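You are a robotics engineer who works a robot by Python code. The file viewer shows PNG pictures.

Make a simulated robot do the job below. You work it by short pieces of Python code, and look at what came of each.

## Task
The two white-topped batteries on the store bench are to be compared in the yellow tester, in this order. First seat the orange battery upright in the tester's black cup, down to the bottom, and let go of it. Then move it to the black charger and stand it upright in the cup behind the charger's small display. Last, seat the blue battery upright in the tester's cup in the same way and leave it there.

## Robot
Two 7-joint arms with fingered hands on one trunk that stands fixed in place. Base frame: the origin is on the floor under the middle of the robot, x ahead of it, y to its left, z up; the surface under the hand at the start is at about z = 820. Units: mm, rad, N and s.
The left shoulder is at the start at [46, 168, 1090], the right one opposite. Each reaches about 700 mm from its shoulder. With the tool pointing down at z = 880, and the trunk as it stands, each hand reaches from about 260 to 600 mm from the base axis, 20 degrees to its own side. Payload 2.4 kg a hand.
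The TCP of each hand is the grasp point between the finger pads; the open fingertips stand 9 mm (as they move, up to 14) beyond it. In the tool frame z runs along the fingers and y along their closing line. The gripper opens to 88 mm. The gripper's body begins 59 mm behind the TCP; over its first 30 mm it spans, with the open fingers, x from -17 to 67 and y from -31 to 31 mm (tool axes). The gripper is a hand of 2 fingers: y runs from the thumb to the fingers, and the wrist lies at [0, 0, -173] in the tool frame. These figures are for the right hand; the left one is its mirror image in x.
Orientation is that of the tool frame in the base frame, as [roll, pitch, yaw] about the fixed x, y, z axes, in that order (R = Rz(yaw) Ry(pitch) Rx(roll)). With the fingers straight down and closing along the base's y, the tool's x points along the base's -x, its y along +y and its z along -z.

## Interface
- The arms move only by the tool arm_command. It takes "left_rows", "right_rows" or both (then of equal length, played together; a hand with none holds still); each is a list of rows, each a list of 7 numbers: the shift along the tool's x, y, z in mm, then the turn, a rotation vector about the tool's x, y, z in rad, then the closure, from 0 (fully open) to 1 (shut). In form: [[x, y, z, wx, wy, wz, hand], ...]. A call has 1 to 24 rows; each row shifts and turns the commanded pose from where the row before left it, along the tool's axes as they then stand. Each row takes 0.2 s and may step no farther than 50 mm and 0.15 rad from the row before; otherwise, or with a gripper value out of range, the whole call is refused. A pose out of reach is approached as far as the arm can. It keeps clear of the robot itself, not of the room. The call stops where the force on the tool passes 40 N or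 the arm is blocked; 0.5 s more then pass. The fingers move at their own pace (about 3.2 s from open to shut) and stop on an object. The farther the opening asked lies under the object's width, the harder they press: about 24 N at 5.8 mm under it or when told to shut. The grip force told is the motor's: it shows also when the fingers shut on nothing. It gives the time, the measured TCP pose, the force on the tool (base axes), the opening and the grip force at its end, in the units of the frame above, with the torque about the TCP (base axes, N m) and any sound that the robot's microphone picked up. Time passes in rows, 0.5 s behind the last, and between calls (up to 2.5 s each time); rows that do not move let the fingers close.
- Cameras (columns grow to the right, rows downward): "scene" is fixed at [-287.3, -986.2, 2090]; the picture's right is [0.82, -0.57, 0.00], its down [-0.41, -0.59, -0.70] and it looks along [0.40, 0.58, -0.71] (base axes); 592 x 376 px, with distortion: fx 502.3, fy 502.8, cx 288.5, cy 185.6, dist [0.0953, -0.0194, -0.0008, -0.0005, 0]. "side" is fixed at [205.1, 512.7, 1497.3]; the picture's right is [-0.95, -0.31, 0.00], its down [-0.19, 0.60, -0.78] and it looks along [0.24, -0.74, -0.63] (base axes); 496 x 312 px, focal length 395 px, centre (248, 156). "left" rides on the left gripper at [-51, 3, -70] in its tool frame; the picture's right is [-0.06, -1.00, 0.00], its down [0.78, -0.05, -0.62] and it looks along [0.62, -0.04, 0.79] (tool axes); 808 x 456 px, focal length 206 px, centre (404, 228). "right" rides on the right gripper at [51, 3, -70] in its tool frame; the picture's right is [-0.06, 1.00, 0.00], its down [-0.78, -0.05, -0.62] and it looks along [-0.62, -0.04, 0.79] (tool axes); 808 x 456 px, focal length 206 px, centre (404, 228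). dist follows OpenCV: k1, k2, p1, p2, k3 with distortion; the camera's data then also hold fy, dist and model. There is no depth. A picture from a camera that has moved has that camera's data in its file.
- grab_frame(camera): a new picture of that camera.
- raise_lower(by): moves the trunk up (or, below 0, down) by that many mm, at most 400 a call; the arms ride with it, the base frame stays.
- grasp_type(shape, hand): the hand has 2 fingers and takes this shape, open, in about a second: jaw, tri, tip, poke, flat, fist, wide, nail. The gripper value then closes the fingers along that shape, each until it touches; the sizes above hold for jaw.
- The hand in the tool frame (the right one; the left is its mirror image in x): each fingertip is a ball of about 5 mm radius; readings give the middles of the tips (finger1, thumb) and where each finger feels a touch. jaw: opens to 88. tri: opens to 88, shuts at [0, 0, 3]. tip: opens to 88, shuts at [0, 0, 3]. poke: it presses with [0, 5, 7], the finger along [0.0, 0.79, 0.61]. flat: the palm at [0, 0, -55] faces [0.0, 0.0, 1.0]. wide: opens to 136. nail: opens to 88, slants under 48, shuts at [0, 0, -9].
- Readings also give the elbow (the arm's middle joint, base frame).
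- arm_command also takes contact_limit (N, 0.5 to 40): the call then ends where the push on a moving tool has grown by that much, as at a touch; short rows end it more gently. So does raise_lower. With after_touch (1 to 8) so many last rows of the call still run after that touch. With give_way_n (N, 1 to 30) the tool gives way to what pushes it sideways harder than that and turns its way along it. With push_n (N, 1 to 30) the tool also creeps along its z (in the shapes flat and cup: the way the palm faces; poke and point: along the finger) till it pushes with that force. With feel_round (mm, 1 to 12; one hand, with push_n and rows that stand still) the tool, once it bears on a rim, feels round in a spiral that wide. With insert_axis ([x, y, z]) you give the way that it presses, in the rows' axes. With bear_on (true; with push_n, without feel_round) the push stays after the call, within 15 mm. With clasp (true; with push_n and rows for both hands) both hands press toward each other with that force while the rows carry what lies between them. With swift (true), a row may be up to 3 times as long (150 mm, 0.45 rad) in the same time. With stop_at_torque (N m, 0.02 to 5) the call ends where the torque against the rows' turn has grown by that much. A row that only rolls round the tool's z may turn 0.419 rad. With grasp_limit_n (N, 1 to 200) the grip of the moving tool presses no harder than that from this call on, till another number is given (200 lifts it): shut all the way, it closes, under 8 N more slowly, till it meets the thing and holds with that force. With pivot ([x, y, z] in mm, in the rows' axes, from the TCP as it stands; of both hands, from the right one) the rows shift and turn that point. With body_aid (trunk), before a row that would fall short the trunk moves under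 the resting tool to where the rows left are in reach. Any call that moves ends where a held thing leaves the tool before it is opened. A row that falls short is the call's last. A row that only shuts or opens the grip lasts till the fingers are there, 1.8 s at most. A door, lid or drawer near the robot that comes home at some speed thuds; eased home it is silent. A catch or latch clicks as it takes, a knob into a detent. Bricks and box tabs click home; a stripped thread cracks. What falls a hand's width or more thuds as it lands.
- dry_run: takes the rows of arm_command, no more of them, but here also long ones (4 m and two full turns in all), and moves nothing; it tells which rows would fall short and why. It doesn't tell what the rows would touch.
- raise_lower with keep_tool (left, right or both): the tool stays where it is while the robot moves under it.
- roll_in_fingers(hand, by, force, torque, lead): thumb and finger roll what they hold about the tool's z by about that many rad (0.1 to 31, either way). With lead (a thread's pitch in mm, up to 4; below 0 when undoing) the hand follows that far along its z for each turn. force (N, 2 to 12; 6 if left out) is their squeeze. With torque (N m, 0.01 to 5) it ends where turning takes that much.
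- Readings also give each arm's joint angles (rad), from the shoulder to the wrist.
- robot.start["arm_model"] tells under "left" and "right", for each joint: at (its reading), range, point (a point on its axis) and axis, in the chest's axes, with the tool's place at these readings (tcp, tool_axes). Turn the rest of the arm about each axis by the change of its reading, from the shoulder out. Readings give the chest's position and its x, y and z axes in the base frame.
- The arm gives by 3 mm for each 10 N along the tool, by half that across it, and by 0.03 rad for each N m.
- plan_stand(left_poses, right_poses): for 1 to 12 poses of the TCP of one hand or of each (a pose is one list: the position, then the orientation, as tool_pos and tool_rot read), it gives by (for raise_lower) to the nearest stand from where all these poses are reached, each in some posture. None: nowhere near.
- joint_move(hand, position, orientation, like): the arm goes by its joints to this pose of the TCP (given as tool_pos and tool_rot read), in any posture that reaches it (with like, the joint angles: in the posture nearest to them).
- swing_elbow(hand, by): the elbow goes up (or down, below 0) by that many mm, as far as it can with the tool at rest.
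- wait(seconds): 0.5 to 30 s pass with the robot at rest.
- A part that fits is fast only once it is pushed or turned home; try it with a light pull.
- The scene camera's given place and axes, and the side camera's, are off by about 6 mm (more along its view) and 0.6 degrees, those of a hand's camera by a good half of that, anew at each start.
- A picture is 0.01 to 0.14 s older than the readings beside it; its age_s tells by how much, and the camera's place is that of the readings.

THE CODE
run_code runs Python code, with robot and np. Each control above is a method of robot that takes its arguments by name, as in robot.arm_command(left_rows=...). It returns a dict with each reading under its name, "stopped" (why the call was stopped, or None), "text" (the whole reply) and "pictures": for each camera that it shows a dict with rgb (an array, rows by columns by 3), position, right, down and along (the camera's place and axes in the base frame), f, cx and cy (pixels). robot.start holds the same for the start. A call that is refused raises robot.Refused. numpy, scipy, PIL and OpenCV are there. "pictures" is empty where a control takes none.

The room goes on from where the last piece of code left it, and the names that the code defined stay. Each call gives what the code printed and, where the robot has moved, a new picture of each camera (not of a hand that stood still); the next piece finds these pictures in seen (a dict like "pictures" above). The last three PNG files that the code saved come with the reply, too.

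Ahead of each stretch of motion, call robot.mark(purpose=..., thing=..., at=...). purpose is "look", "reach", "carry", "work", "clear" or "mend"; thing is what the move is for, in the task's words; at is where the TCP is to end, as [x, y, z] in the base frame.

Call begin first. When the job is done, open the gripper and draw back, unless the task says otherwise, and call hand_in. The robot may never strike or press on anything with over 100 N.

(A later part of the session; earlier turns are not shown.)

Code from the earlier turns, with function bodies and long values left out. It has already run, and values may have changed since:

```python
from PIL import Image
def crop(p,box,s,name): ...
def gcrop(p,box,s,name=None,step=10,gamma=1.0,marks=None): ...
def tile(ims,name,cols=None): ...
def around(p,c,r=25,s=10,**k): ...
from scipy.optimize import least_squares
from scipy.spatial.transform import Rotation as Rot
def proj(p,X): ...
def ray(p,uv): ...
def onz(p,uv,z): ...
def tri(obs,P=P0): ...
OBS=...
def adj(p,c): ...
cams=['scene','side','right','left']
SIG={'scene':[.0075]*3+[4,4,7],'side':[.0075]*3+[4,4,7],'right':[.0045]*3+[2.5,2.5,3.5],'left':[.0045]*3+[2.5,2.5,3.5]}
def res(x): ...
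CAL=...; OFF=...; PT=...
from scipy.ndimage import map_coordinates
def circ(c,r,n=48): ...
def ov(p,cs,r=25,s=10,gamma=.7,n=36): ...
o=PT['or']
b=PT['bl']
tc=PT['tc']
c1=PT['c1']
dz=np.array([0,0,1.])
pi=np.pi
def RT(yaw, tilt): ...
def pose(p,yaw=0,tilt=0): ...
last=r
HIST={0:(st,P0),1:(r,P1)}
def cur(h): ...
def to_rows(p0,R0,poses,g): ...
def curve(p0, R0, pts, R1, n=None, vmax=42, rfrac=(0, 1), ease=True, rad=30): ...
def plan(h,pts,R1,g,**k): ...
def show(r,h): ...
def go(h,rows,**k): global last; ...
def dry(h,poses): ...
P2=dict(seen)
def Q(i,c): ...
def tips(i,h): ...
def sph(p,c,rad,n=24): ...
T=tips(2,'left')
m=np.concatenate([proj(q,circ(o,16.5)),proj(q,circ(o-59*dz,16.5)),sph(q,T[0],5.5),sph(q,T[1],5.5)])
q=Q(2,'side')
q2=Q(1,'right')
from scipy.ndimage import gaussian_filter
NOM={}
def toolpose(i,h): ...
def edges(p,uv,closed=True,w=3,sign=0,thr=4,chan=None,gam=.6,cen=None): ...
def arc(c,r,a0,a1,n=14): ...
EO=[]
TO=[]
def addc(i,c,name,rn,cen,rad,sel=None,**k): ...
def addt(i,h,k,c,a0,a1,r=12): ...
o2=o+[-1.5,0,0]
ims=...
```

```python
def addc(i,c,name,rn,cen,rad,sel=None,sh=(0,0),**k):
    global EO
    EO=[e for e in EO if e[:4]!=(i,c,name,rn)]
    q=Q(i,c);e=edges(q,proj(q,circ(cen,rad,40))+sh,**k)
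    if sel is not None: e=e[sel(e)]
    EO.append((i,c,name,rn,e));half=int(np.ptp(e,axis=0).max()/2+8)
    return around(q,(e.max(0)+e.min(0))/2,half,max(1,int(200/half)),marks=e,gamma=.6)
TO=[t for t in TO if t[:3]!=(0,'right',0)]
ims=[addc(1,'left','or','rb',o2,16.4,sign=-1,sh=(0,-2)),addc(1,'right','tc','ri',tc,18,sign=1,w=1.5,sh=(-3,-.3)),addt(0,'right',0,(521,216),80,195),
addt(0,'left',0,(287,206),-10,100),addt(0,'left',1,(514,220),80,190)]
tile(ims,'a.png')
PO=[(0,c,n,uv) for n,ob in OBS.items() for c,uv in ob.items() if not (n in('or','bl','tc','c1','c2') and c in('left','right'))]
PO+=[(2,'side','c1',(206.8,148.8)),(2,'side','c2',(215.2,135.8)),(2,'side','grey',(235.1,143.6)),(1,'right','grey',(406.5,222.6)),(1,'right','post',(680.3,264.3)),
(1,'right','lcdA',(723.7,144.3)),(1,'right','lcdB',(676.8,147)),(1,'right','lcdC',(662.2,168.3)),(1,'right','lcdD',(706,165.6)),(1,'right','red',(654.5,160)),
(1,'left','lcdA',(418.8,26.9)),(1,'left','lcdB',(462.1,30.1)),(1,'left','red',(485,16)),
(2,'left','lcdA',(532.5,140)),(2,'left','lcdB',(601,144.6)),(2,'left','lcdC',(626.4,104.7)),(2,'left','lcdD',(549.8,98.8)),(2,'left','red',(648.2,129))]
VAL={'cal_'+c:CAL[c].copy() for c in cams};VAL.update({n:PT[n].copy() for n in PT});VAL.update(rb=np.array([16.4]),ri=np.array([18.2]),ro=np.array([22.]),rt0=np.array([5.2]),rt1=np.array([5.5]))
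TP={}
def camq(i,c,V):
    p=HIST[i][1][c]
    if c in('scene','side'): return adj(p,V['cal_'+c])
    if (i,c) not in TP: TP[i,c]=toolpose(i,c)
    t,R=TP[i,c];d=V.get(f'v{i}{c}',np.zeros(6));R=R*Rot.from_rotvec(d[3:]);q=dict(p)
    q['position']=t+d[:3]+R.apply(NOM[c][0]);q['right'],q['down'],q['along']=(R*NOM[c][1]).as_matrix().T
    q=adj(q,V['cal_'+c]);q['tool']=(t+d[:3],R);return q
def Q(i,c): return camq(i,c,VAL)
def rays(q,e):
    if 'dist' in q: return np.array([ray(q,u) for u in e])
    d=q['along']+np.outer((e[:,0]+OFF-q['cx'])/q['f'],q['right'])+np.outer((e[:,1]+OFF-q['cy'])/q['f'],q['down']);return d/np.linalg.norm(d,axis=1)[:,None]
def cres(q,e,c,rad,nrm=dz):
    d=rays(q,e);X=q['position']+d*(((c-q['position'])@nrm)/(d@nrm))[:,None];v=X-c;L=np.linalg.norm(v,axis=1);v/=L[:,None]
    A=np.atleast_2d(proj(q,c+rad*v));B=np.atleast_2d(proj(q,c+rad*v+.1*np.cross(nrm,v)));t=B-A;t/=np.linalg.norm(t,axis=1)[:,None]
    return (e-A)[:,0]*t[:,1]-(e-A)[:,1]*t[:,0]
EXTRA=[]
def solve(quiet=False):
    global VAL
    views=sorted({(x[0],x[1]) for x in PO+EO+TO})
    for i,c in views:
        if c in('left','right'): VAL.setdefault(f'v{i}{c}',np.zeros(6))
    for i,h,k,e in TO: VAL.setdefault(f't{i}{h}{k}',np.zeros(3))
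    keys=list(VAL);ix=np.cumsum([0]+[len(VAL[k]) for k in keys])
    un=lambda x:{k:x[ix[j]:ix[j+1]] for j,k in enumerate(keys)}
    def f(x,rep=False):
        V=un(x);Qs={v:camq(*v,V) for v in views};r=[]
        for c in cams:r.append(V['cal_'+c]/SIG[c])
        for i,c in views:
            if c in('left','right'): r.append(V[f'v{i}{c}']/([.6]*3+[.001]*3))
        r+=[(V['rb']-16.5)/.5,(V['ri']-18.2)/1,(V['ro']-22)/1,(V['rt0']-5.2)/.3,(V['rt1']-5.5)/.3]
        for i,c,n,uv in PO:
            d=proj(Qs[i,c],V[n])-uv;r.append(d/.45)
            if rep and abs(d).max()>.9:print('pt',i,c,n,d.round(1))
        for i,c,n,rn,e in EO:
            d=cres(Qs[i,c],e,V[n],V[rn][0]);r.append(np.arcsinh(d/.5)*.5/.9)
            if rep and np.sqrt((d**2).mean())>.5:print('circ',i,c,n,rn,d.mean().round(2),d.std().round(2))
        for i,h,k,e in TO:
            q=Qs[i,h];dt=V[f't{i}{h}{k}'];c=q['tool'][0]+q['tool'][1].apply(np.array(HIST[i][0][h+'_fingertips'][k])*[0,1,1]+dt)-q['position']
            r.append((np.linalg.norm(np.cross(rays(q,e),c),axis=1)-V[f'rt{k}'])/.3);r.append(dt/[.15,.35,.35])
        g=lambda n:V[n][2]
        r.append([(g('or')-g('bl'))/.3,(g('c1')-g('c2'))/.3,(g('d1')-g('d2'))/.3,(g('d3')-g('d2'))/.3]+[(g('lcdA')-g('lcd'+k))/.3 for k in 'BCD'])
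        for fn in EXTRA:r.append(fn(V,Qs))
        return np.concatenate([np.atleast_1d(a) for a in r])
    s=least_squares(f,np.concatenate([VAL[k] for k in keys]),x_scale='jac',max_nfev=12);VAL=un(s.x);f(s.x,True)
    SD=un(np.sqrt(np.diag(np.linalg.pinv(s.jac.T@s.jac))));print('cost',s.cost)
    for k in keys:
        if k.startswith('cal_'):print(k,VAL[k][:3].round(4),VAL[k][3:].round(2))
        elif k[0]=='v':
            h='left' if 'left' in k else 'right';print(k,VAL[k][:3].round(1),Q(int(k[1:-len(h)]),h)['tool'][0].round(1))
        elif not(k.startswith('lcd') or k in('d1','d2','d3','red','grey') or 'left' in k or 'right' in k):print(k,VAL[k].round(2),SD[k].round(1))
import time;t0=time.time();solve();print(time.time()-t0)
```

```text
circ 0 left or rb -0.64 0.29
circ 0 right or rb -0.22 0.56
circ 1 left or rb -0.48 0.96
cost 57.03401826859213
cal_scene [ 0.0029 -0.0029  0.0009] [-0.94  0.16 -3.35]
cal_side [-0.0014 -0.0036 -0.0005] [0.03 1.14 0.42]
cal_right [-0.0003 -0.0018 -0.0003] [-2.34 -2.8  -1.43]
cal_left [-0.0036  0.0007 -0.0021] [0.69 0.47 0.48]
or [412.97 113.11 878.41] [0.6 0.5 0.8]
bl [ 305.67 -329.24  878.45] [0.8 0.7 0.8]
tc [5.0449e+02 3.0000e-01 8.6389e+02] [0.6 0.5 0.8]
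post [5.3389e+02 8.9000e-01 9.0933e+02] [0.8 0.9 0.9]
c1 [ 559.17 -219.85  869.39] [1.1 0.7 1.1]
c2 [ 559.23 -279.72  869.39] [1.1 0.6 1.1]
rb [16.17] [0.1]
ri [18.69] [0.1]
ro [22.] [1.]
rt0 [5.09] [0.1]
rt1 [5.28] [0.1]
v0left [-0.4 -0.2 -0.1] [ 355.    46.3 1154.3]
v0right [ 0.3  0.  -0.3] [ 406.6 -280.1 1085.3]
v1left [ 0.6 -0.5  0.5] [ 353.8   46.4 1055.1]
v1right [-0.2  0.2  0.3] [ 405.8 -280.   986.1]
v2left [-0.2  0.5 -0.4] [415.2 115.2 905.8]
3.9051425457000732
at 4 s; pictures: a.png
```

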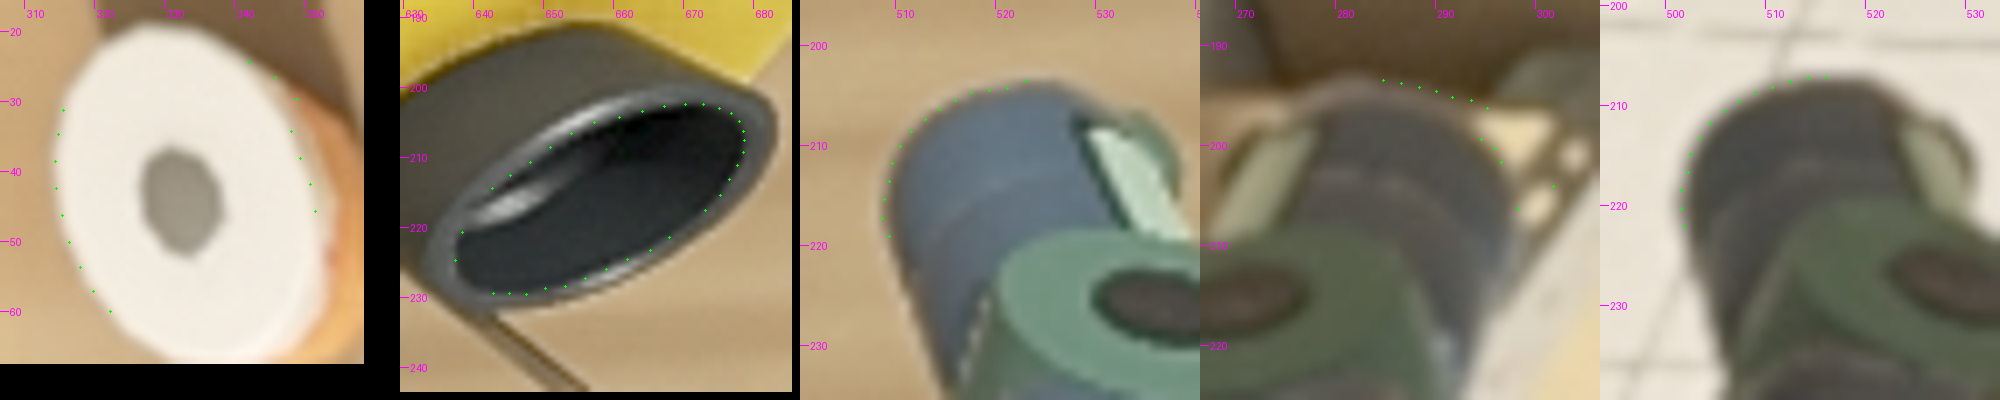

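```python
TO=[t for t in TO if t[:3]!=(0,'left',0)]
ims=[]
for i,c,n,rn,e in list(EO):
    ims.append(addc(i,c,n,rn,VAL[n],VAL[rn][0],sign=-1 if rn=='rb' else 1,w=2.5 if rn=='rb' else 1.2,gam=1.0,thr=3))
solve()
q=Q(2,'left');o=VAL['or']
print('battery rel tool',q['tool'][1].inv().apply(o-q['tool'][0]))
m=np.concatenate([proj(q,circ(o,16.2)),proj(q,circ([o[0],o[1],820],16.2))])
gcrop(q,(350,115,460,225),8,'a.png',marks=m,gamma=.7)
```

```text
circ 0 left or rb -0.48 0.25
circ 1 left or rb -0.27 0.48
code12:64: RuntimeWarning: invalid value encountered in sqrt
  SD=un(np.sqrt(np.diag(np.linalg.pinv(s.jac.T@s.jac))));print('cost',s.cost)
cost 42.132985246173746
cal_scene [ 0.003  -0.0029  0.0015] [-0.96  0.14 -3.38]
cal_side [-0.0014 -0.0034  0.0001] [-0.18  1.13  0.28]
cal_right [-0.0002 -0.0022  0.0002] [-2.26 -2.76 -1.52]
cal_left [-0.0037  0.0001 -0.0019] [0.68 0.43 0.27]
or [413.14 113.13 878.53] [0.6 0.5 0.8]
bl [ 305.58 -329.12  878.57] [0.8 0.7 0.8]
tc [5.0460e+02 3.2000e-01 8.6394e+02] [0.6 0.6 0.8]
post [5.3398e+02 8.6000e-01 9.0946e+02] [0.8 0.9 0.9]
c1 [ 559.1  -220.04  869.54] [1.1 0.6 1.1]
c2 [ 559.1  -279.77  869.55] [1.1 0.6 1.1]
rb [16.16] [0.1]
ri [18.81] [0.1]
ro [22.] [1.]
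rt0 [5.03] [0.1]
rt1 [5.29] [0.2]
v0left [-0.4 -0.2 -0.1] [ 355.    46.3 1154.3]
v0right [ 0.3  0.  -0.2] [ 406.6 -280.  1085.3]
v1left [ 0.6 -0.5  0.5] [ 353.8   46.4 1055.1]
v1right [-0.2  0.2  0.3] [ 405.8 -279.9  986.1]
v2left [-0.2  0.4 -0.4] [415.2 115.1 905.7]
battery rel tool [ 2.09249208 -2.00116576 27.19569313]
at 4 s; pictures: a.png
```

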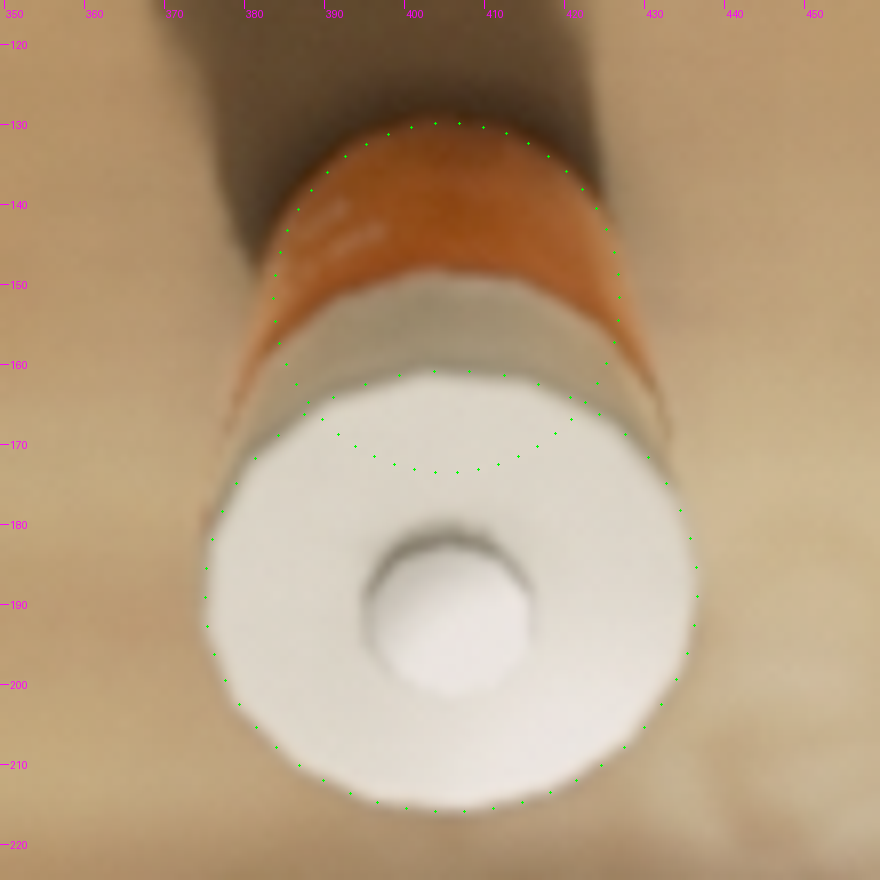

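```python
EST={'left':(Q(2,'left')['tool'][0].copy(),RT(0,0)),'right':(Q(1,'right')['tool'][0].copy(),Q(1,'right')['tool'][1])}
def cur(h): return EST[h]
def go(h,rows,**k):
    global last
    last=robot.arm_command(**{h+'_rows':rows},**k);show(last,h);upd(h,rows);return last
def upd(h,rows):
    p,R=EST[h]
    for r in rows: p=p+R.apply(r[:3]);R=R*Rot.from_rotvec(r[3:6])
    pm,Rm=np.array(last[h+'_tool_pos']),Rot.from_euler('xyz',last[h+'_tool_rot'])
    print('   aimed',p.round(1),'meas-aim',(pm-p).round(1),(R.inv()*Rm).as_rotvec().round(4))
    EST[h]=(pm,Rm) if last['stopped'] or np.linalg.norm(pm-p)>3.5 else (p,R)
r=go('left',plan('left',[(413.1,113.3,865)],RT(0,0),0.5,n=4))
```

```text
t 5.3 stopped None
   left_tool_pos: [414.0, 109.9, 877.1]
   left_tool_rot: [3.134, 0.008, 3.142]
   left_force: [-1.4, 2.1, 34.2]
   left_torque: [0.39, 0.01, 0.03]
   left_grip_width: 38.4
   left_grip_force: 0.1
   left_shape: jaw
   left_fingertips: [[-0.1, 13.6, -6.6], [0.1, -28.2, 2.7]]
   left_touch: [[1.0, 12.2, -1.0], -]
   left_joint angles: [2.016, 0.709, -1.7, 1.836, -1.367, 1.567, -0.457]
   left_elbow: [276.9, 325.4, 1045.5]
   left joints allow a turn about the tool's z of: [2.443, -3.491]
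   chest position: [44.8, -0.7, 991.1]
   aimed [413.1 113.3 865. ] meas-aim [ 0.9 -3.4 12.1] [-0.0076 -0.008  -0.0004]
at 5 s; pictures: scene, left, side
```

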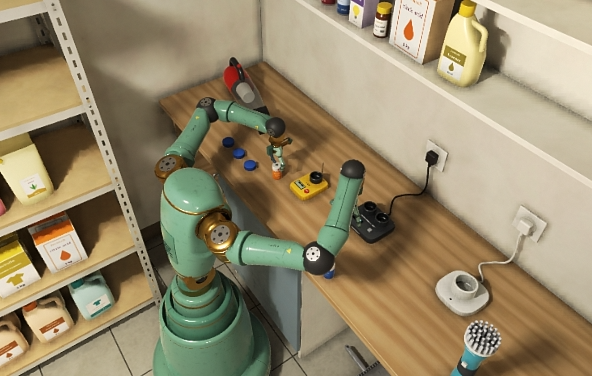

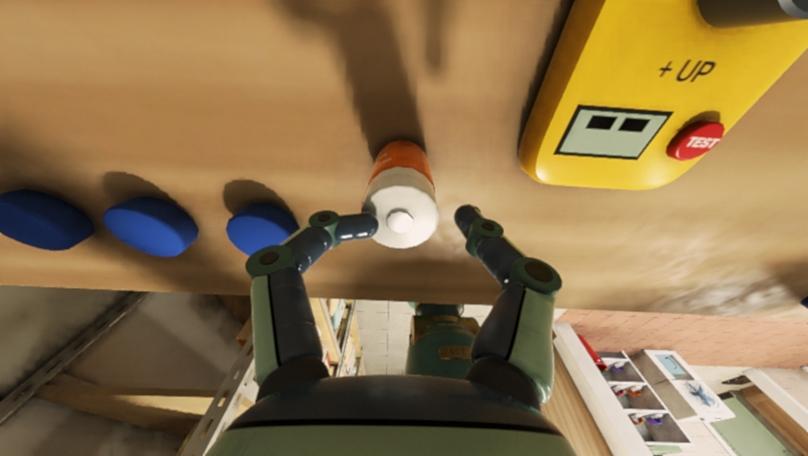

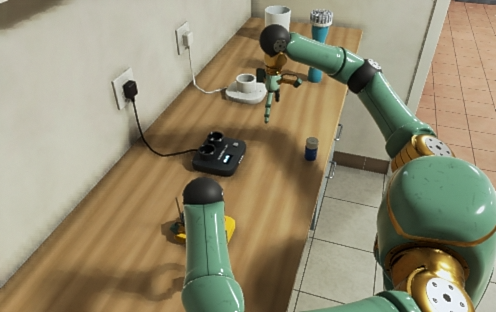

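```python
HIST[3]=(last,dict(seen))
q=Q(3,'left');print(q['tool'][0])
m=np.concatenate([proj(q,circ(o,16.2)),proj(q,circ([o[0],o[1],820],16.2))])
gcrop(q,(300,125,520,265),6,'a.png',marks=m,gamma=.7)
tile([around(P2['scene'],(277,168),15,16),around(seen['scene'],(277,168),15,16)],'b.png')
```

```text
[414.22924131 110.43084935 877.19100722]
at 5 s; pictures: a.png, b.png
```

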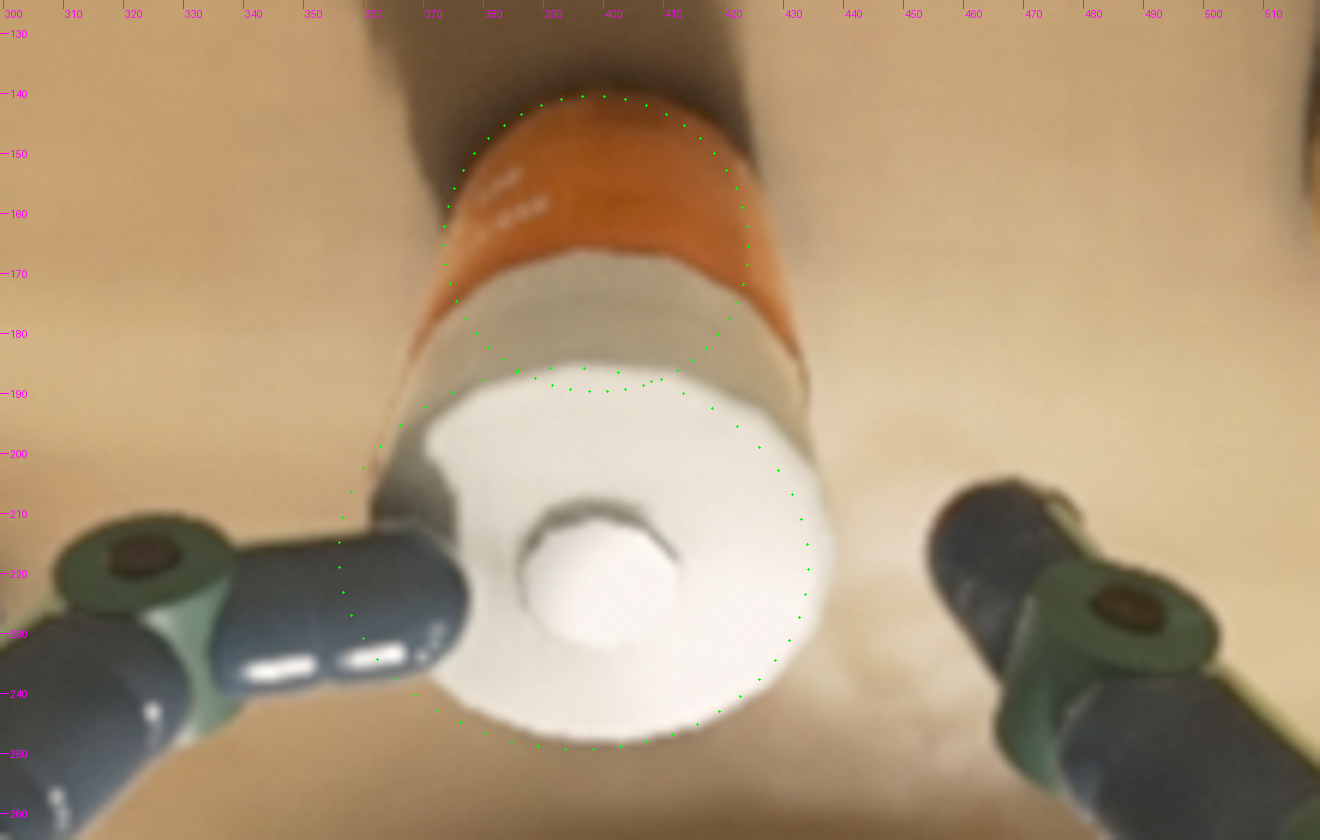

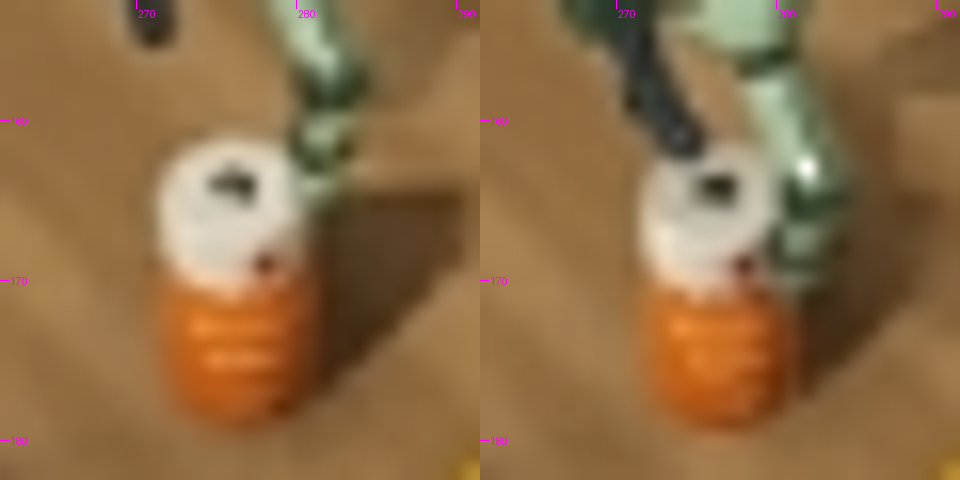

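```python
print(robot.dry_run(left_rows=[[0,0,0,0,0,0,.5]])['text'])
print(tips(3,'left'))
```

```text
every row is in reach
left fingertips at the last pose, as now bent (base frame): [[414.0, 125.0, 870.0], [414.0, 83.0, 861.0]]
[[414.04085348 123.44951473 883.80365435]
 [413.93479371  81.72128391 874.18526031]]
at 5 s; pictures: scene, side
```

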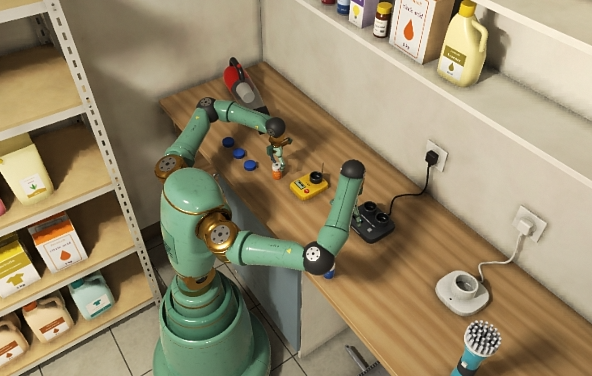

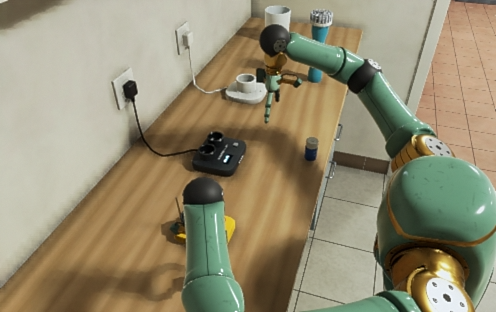

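```python
robot.mark(purpose='mend',thing='orange battery',at=[413,102,895])
EST['left']=(np.array([413.1,113.3,865]),RT(0,0))
r=go('left',[[0,-1.4,-4,0,0,0,.5],[0,-1.8,-4,0,0,0,.5]]+[[0,-2.2,-4,0,0,0,.5]]*4+[[0,0,-7,0,0,0,.5]])
```

```text
t 7.1 stopped None
   left_tool_pos: [414.6, 99.2, 895.8]
   left_tool_rot: [3.141, -0.006, -3.141]
   left_force: [0.2, 0.2, 1.2]
   left_torque: [0.0, -0.04, -0.04]
   left_grip_width: 44.4
   left_grip_force: 0.0
   left_shape: jaw
   left_fingertips: [[0.3, 26.7, 4.0], [0.1, -28.2, 2.7]]
   left_joint angles: [2.063, 0.67, -1.689, 1.813, -1.307, 1.592, -0.442]
   left_elbow: [280.9, 311.7, 1057.9]
   left joints allow a turn about the tool's z of: [2.443, -3.84]
   chest position: [46.2, -1.4, 992.5]
   aimed [413.1 101.3 896. ] meas-aim [ 1.5 -2.1 -0.2] [-0.0006  0.006  -0.0006]
at 7 s; pictures: scene, left, side
```

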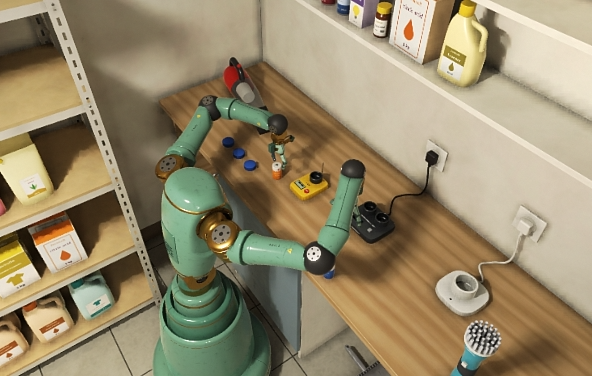

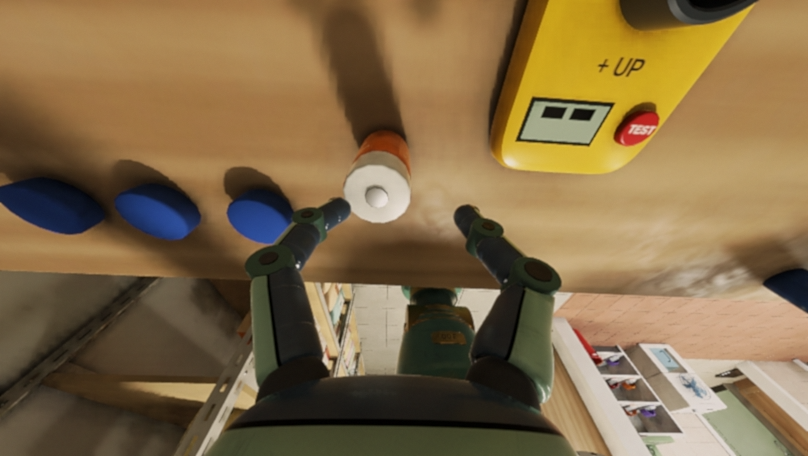

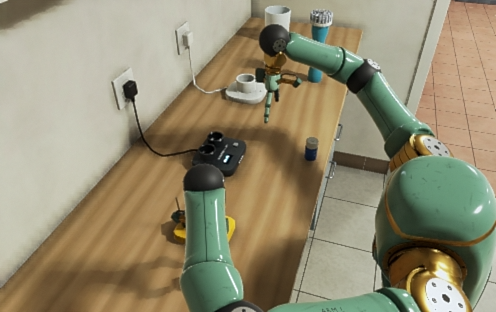

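```python
HIST[4]=(last,dict(seen))
def fitc(q,c0,rad,fixz=True,w=(6,3,2),sign=-1,sel=None,thr=3,name=None):
    c=np.array(c0,float)
    for ww in w:
        e=edges(q,proj(q,circ(c,rad,60)),w=ww,sign=sign,gam=1.0,thr=thr)
        if sel is not None:e=e[sel(e)]
        if fixz: s=least_squares(lambda x:cres(q,e,np.r_[x,c[2]],rad),c[:2],loss='cauchy',f_scale=.7);c=np.r_[s.x,c[2]]
        else: s=least_squares(lambda x:cres(q,e,x,rad),c,loss='cauchy',f_scale=.7);c=s.x
    print('fit',c.round(2),'n',len(e),'med',np.median(abs(s.fun)).round(2),'rel tool',q['tool'][1].inv().apply(c-q['tool'][0]).round(2))
    return c,e
q=Q(4,'left');print(q['tool'][0])
c,e=fitc(q,o,16.16);c,e=fitc(q,c,16.16,False)
gcrop(q,(310,120,490,240),6,'a.png',marks=np.concatenate([e,proj(q,circ(c-58.5*dz,16.2))]),gamma=.7)
gcrop(q,(500,0,780,180),5,'b.png',marks=np.concatenate([proj(q,[VAL[n] for n in ('lcdA','lcdB','lcdC','lcdD','red')]),proj(q,circ(VAL['tc'],22)),proj(q,circ(VAL['tc'],18.8))]),gamma=.7)
```

```text
[414.40138951  99.51442716 896.37360372]
fit [413.38 111.76 878.53] n 57 med 0.38 rel tool [ 0.96 12.25 17.84]
fit [412.77 111.88 877.27] n 58 med 0.2 rel tool [ 1.56 12.37 19.1 ]
at 7 s; pictures: a.png, b.png
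```

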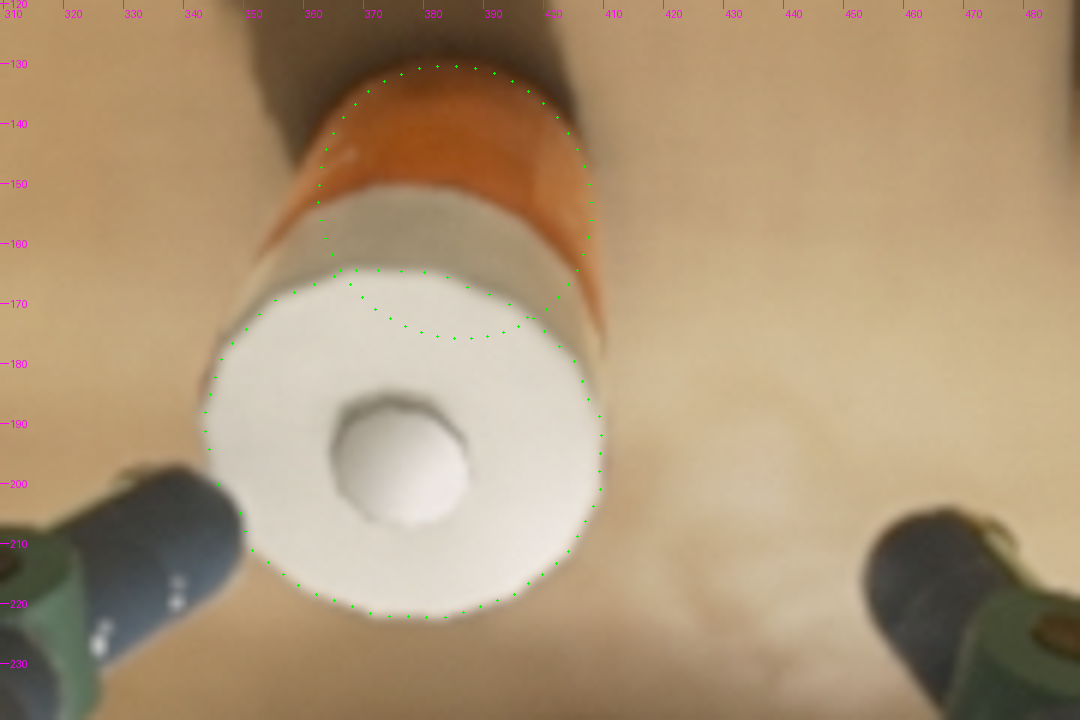

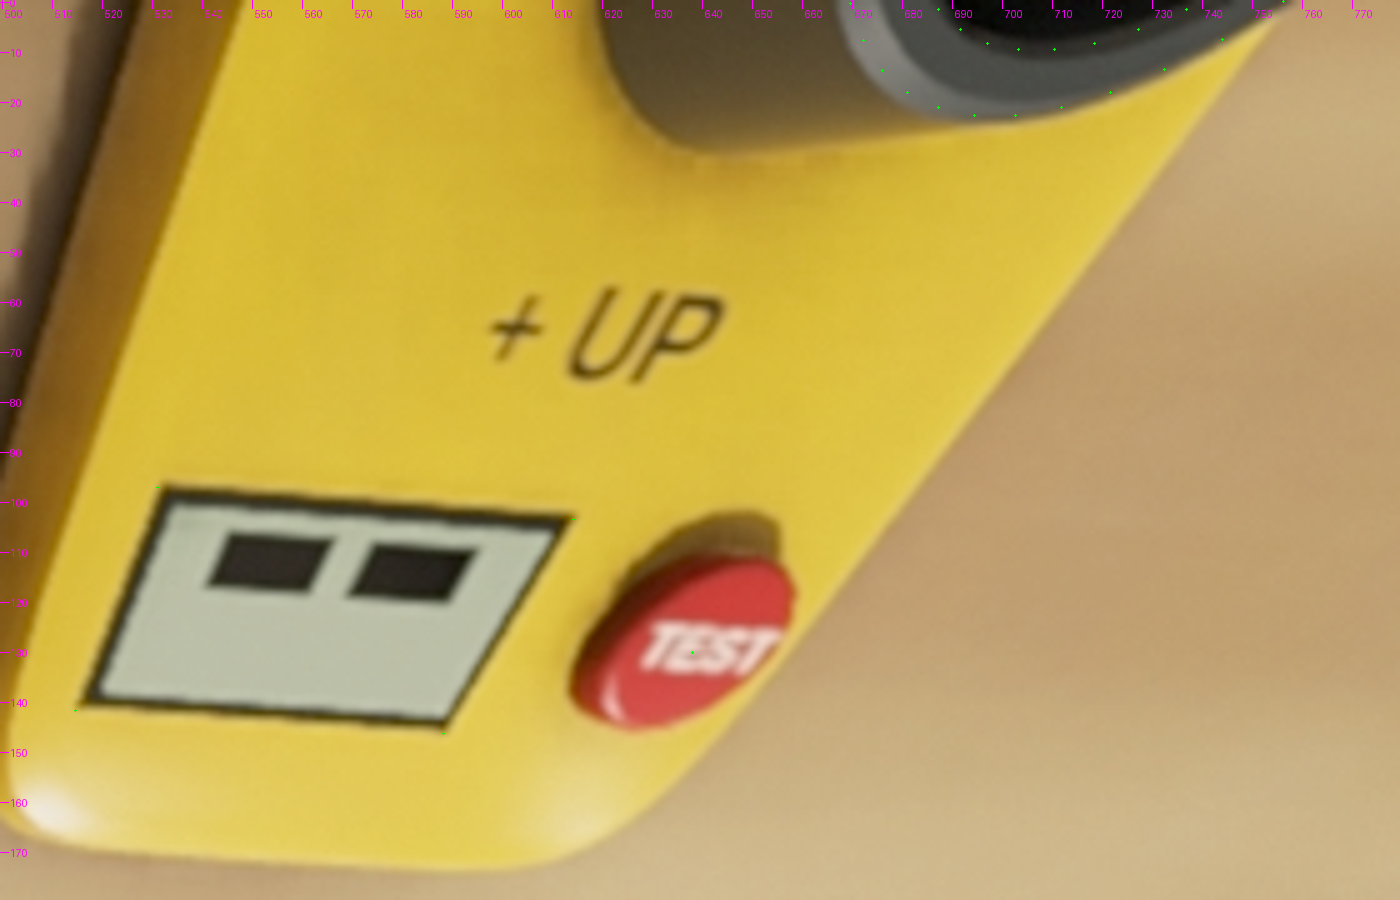

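```python
robot.mark(purpose='mend',thing='orange battery',at=[413,112.5,865])
r=go('left',[[.4,4,0,0,0,0,.28],[.5,5,1,0,0,0,.28],[.4,3.8,2,0,0,0,.28]]+[[0,0,4.75,0,0,0,.28]]*6,contact_limit=4)
HIST[5]=(last,last['pictures']);print(last['pictures'].keys())
```

```text
t 9.4 stopped None
   left_tool_pos: [412.1, 112.3, 863.5]
   left_tool_rot: [3.141, -0.005, -3.141]
   left_force: [-0.4, 0.9, -0.1]
   left_torque: [-0.01, 0.03, -0.04]
   left_grip_width: 64.2
   left_grip_force: 0.1
   left_shape: jaw
   left_fingertips: [[-0.8, 37.6, 4.1], [0.1, -37.2, 2.9]]
   left_joint angles: [1.997, 0.723, -1.721, 1.866, -1.382, 1.534, -0.445]
   left_elbow: [278.1, 327.7, 1041.6]
   left joints allow a turn about the tool's z of: [2.443, -3.491]
   chest position: [46.2, -1.4, 992.5]
   aimed [411.8 114.1 864.5] meas-aim [ 0.3 -1.8 -1. ] [-0.0006  0.005  -0.0006]
dict_keys([])
at 9 s; pictures: scene, left, side
```

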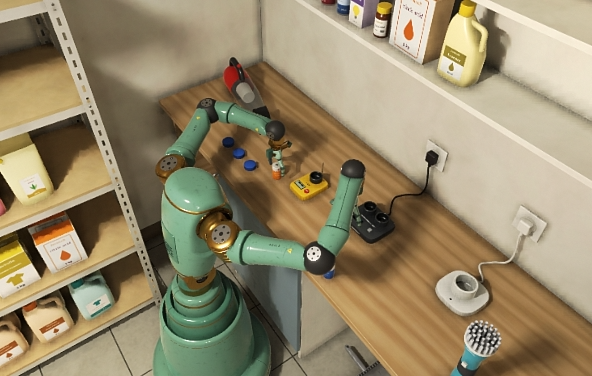

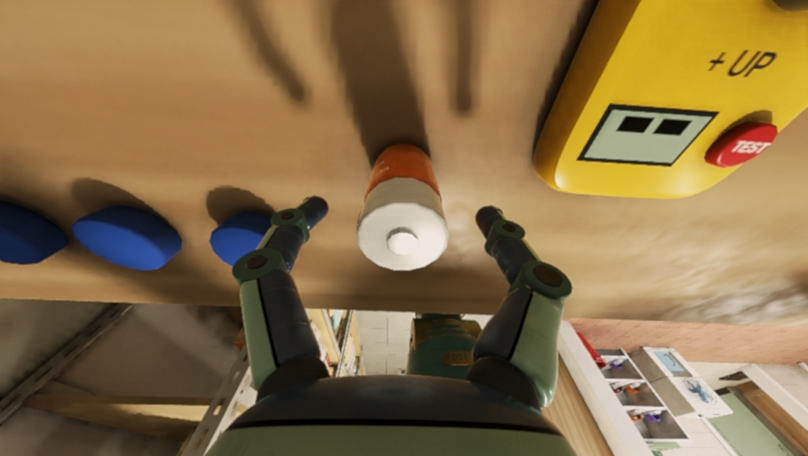

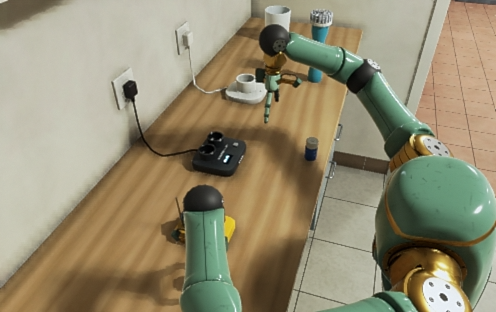

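```python
HIST[5]=(last,dict(seen))
q=Q(5,'left');print(q['tool'][0])
c,e=fitc(q,[412.8,111.9,877.5],16.16,False)
gcrop(q,(290,130,520,285),5,'a.png',marks=np.concatenate([e,proj(q,circ(c-58.5*dz,16.2))]),gamma=.9)
```

```text
[412.57375357 112.07174214 863.55690274]
fit [413.2  111.71 878.5 ] n 60 med 0.23 rel tool [ -0.59  -0.37 -14.94]
at 9 s; pictures: a.png
```

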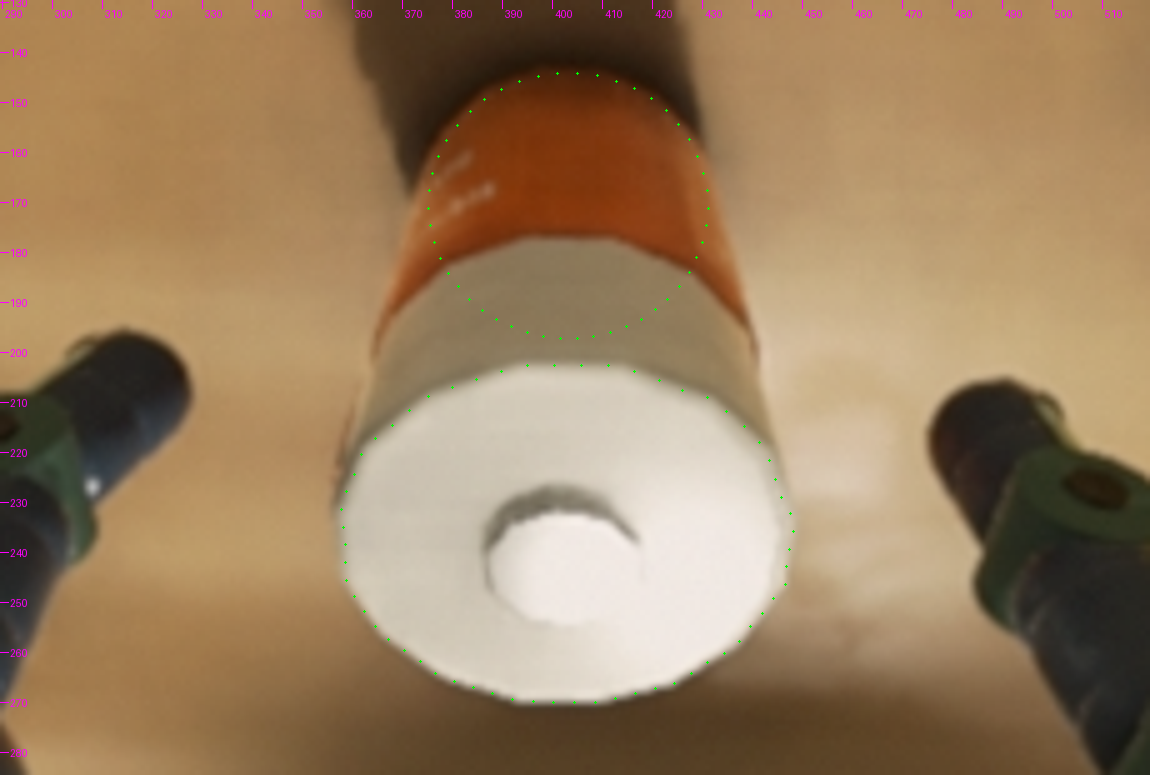

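```python
robot.mark(purpose='reach',thing='orange battery',at=[413,112,864])
r=go('left',[[0,0,0,0,0,0,.56],[0,0,0,0,0,0,1]],grasp_limit_n=12)
```

```text
t 11.4 stopped None
   left_tool_pos: [412.1, 112.2, 863.5]
   left_tool_rot: [3.141, -0.005, -3.141]
   left_force: [-0.1, 0.2, 0.4]
   left_mean force: [-0.1, -0.06, 0.09]
   left_torque: [0.03, 0.03, -0.03]
   left_grip_width: 27.9
   left_grip_force: 11.8
   left_shape: jaw
   left_fingertips: [[0.3, 16.6, 3.1], [0.0, -19.7, 3.6]]
   left_touch: [[-0.3, 15.3, 3.4], [-0.4, -18.0, 3.7]]
   left_joint angles: [1.997, 0.723, -1.721, 1.866, -1.382, 1.534, -0.445]
   left_elbow: [278.1, 327.7, 1041.6]
   left joints allow a turn about the tool's z of: [2.443, -3.491]
   chest position: [46.2, -1.4, 992.5]
   aimed [411.8 114.1 864.5] meas-aim [ 0.3 -1.9 -1. ] [-0.0006  0.005  -0.0006]
at 11 s; pictures: scene, left, side
```

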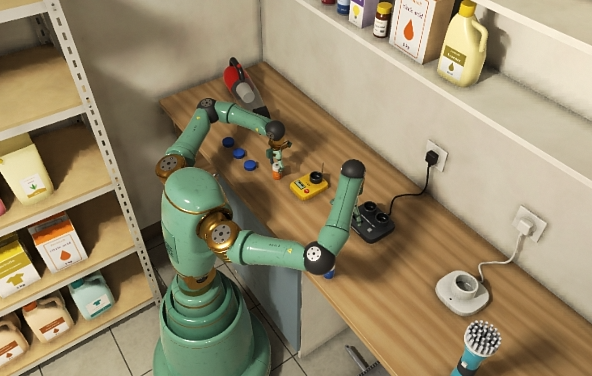

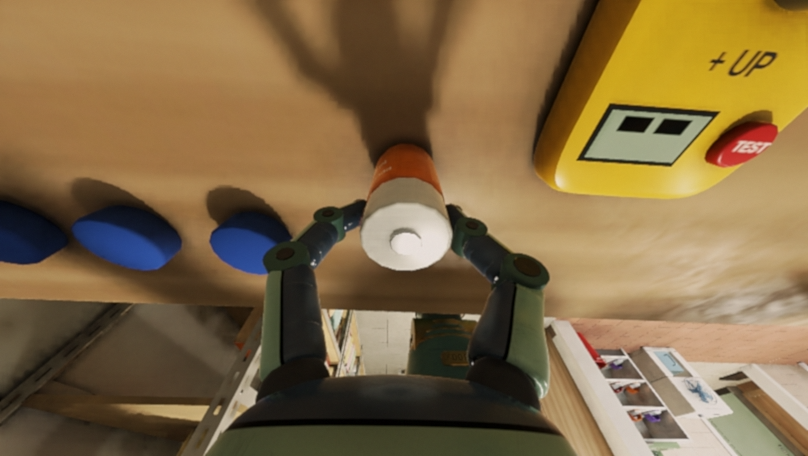

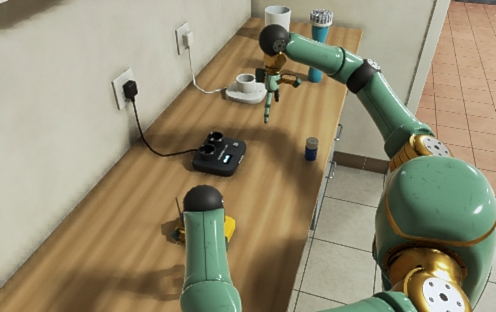

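```python
HIST[6]=(last,dict(seen))
EST['left']=(np.array([412.5,112.1,863.6]),RT(0,0))
robot.mark(purpose='carry',thing='orange battery',at=[504,2,887])
r=go('left',plan('left',[(412.5,112.1,932),(504.0,1.7,935),(504.0,1.7,920)],RT(0,0),1,vmax=28,rad=35))
```

```text
t 14.6 stopped None
   left_tool_pos: [503.8, 1.2, 921.2]
   left_tool_rot: [3.141, -0.005, -3.141]
   left_force: [0.2, 0.0, -1.0]
   left_torque: [0.01, -0.03, -0.03]
   left_grip_width: 27.9
   left_grip_force: 12.0
   left_shape: jaw
   left_fingertips: [[0.3, 16.6, 3.1], [0.0, -19.7, 3.6]]
   left_touch: [[0.2, 15.4, 2.6], [-0.2, -18.1, 3.5]]
   left_joint angles: [2.028, 0.138, -1.669, 1.03, -1.297, 1.669, -0.681]
   left_elbow: [322.0, 179.9, 1062.6]
   left joints allow a turn about the tool's z of: [2.269, -3.84]
   chest position: [46.2, -0.8, 993.1]
   aimed [504.    1.7 920. ] meas-aim [-0.2 -0.5  1.2] [-0.0006  0.005  -0.0006]
at 15 s; pictures: scene, left, side
```

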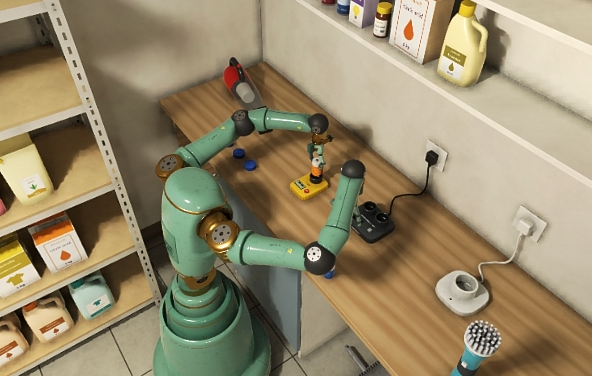

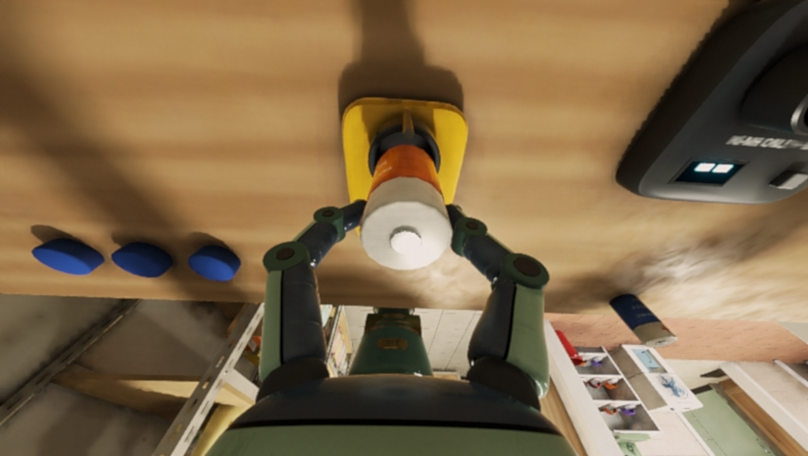

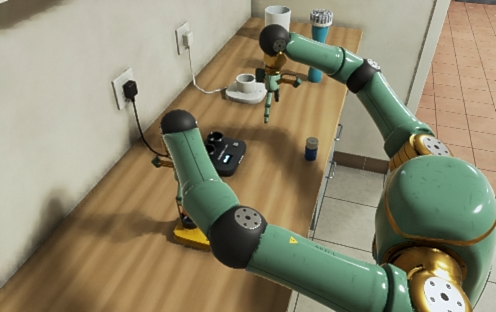

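```python
def snap(i):
    P=dict(seen)
    for c in ('left','right'):
        g=robot.grab_frame(camera=c);P[c]=g['pictures'][c]
    HIST[i]=(last,P)
snap(7)
q=Q(7,'left');print(q['tool'][0]);tc=VAL['tc']
c,e=fitc(q,q['tool'][0]+[.6,-1.4,15],16.16,False)
m=np.concatenate([e,proj(q,circ(c-58.5*dz,16.4)),proj(q,circ(tc,18.8)),proj(q,circ(tc,22))])
tile([gcrop(q,(355,105,455,205),8,marks=m,gamma=.55),gcrop(q,(355,105,455,205),8,gamma=.55)],'a.png')
q=Q(7,'right');print(q['tool'][0])
m=np.concatenate([proj(q,circ(c,16.2)),proj(q,circ(c-58.5*dz,16.4)),proj(q,circ(tc,18.8)),proj(q,circ(tc,22))])
gcrop(q,(600,180,790,310),6,'b.png',marks=m,gamma=.7)
```

```text
[503.81330548   1.17458266 921.16442837]
fit [ 5.0501e+02 -3.2000e-01  9.3626e+02] n 55 med 0.28 rel tool [ -1.16  -1.5  -15.1 ]
[ 406.456396   -280.0514908   985.71622947]
at 15 s; pictures: a.png, b.png
```

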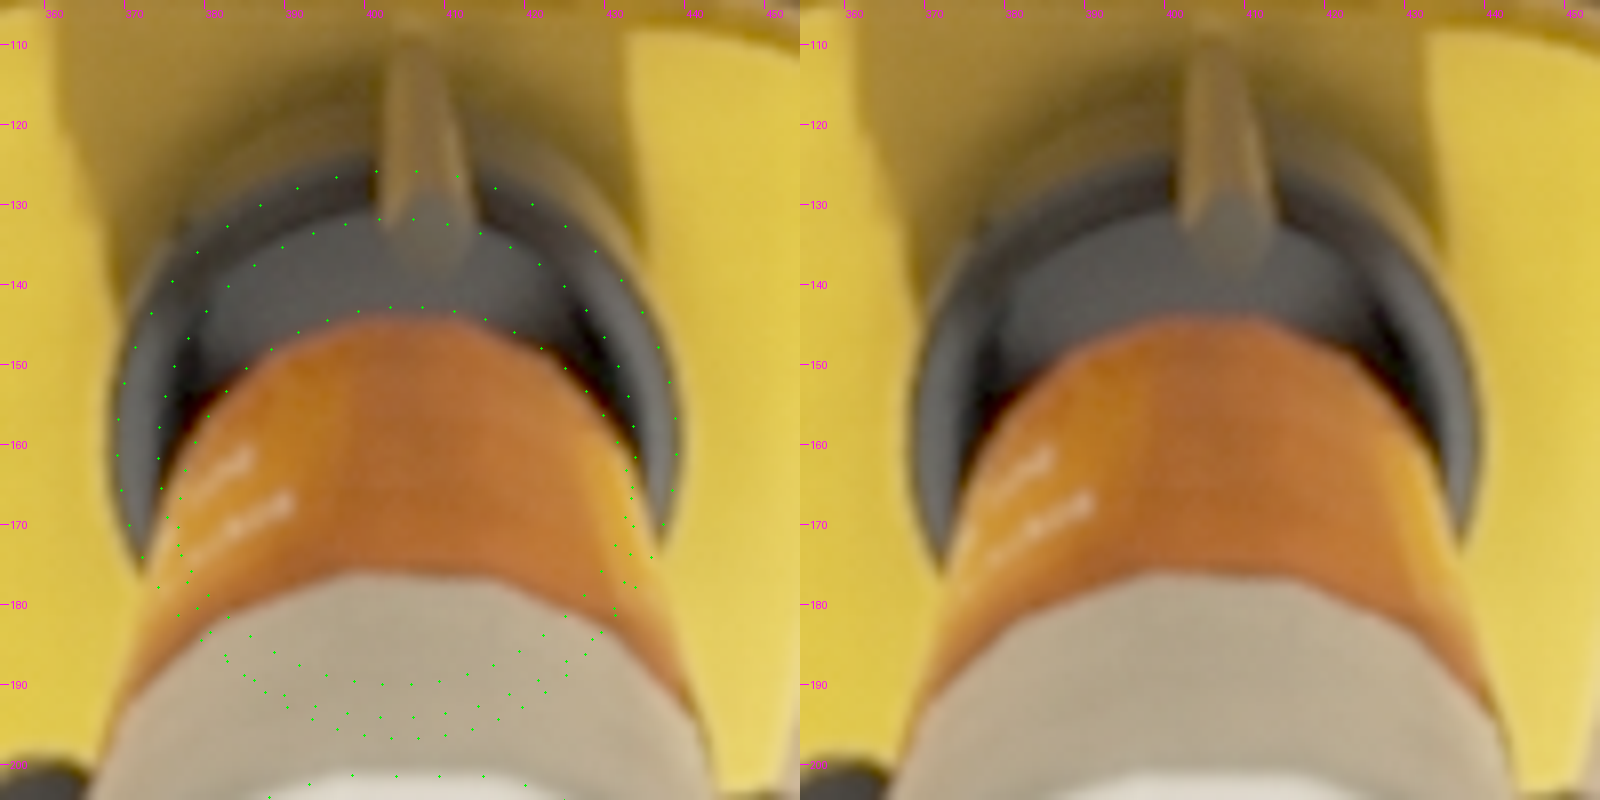

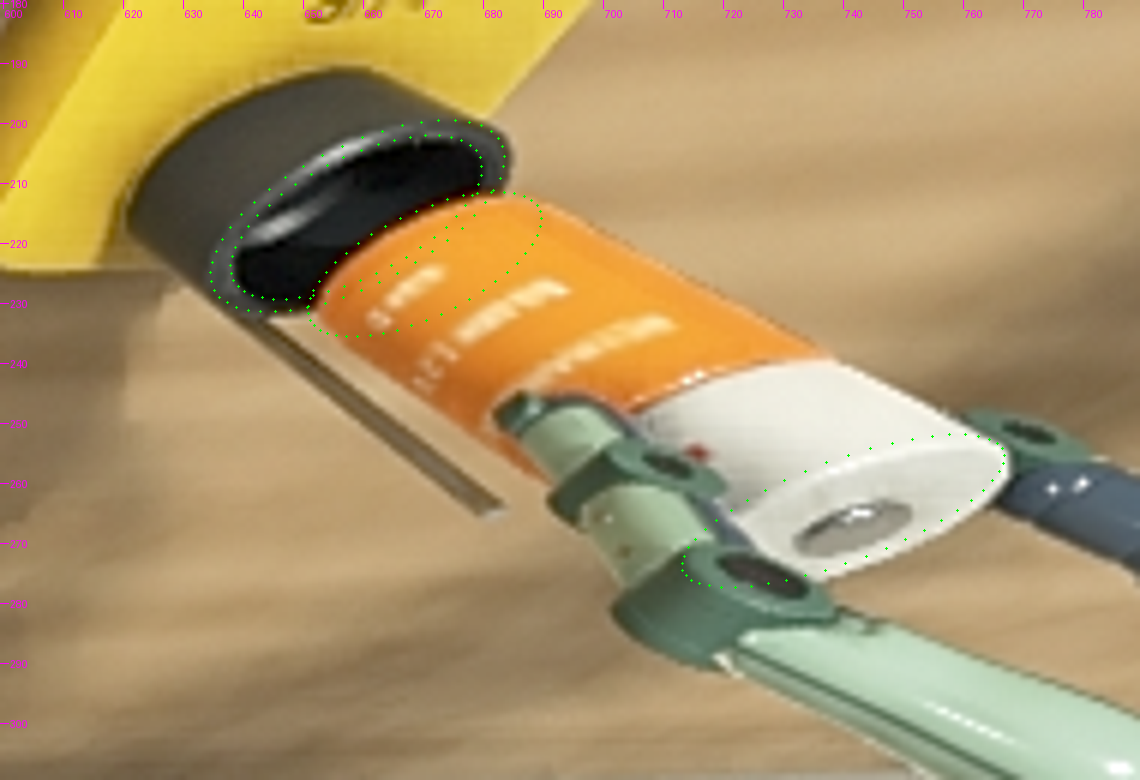

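```python
robot.mark(purpose='carry',thing='orange battery',at=[504,1.5,886])
r=go('left',[[-.3,.2,4,0,0,0,1],[-.2,.2,4,0,0,0,1]]+[[0,0,4,0,0,0,1]]*5+[[0,0,3,0,0,0,1]]+[[0,0,1.5,0,0,0,1]]*9,contact_limit=4)
```

```text
t 17.5 stopped stopped in row 12 (left hand): the force on the tool changed by as much as was asked; the commanded pose now lies on the row's line, as far along as the tool got
   left_tool_pos: [503.2, 2.6, 887.9]
   left_tool_rot: [3.141, -0.005, -3.141]
   left_force: [0.2, 0.6, 0.9]
   left_torque: [-0.02, -0.01, 0.0]
   left_grip_width: 27.9
   left_grip_force: 12.3
   left_shape: jaw
   left_fingertips: [[0.3, 16.6, 3.1], [0.0, -19.7, 3.6]]
   left_touch: [[-0.4, 15.7, 2.9], [0.1, -17.3, 2.8]]
   left_joint angles: [1.97, 0.164, -1.691, 1.093, -1.333, 1.602, -0.653]
   left_elbow: [325.3, 188.5, 1046.5]
   left joints allow a turn about the tool's z of: [2.269, -3.84]
   chest position: [46.0, -0.7, 993.1]
   stopped in row 12 (left hand): the force on the tool changed by as much as was asked; the commanded pose now lies on the row's line, as far along as the tool got
   aimed [504.5   2.1 875.5] meas-aim [-1.3  0.5 12.4] [-0.0006  0.005  -0.0006]
at 17 s; pictures: scene, left, side
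```

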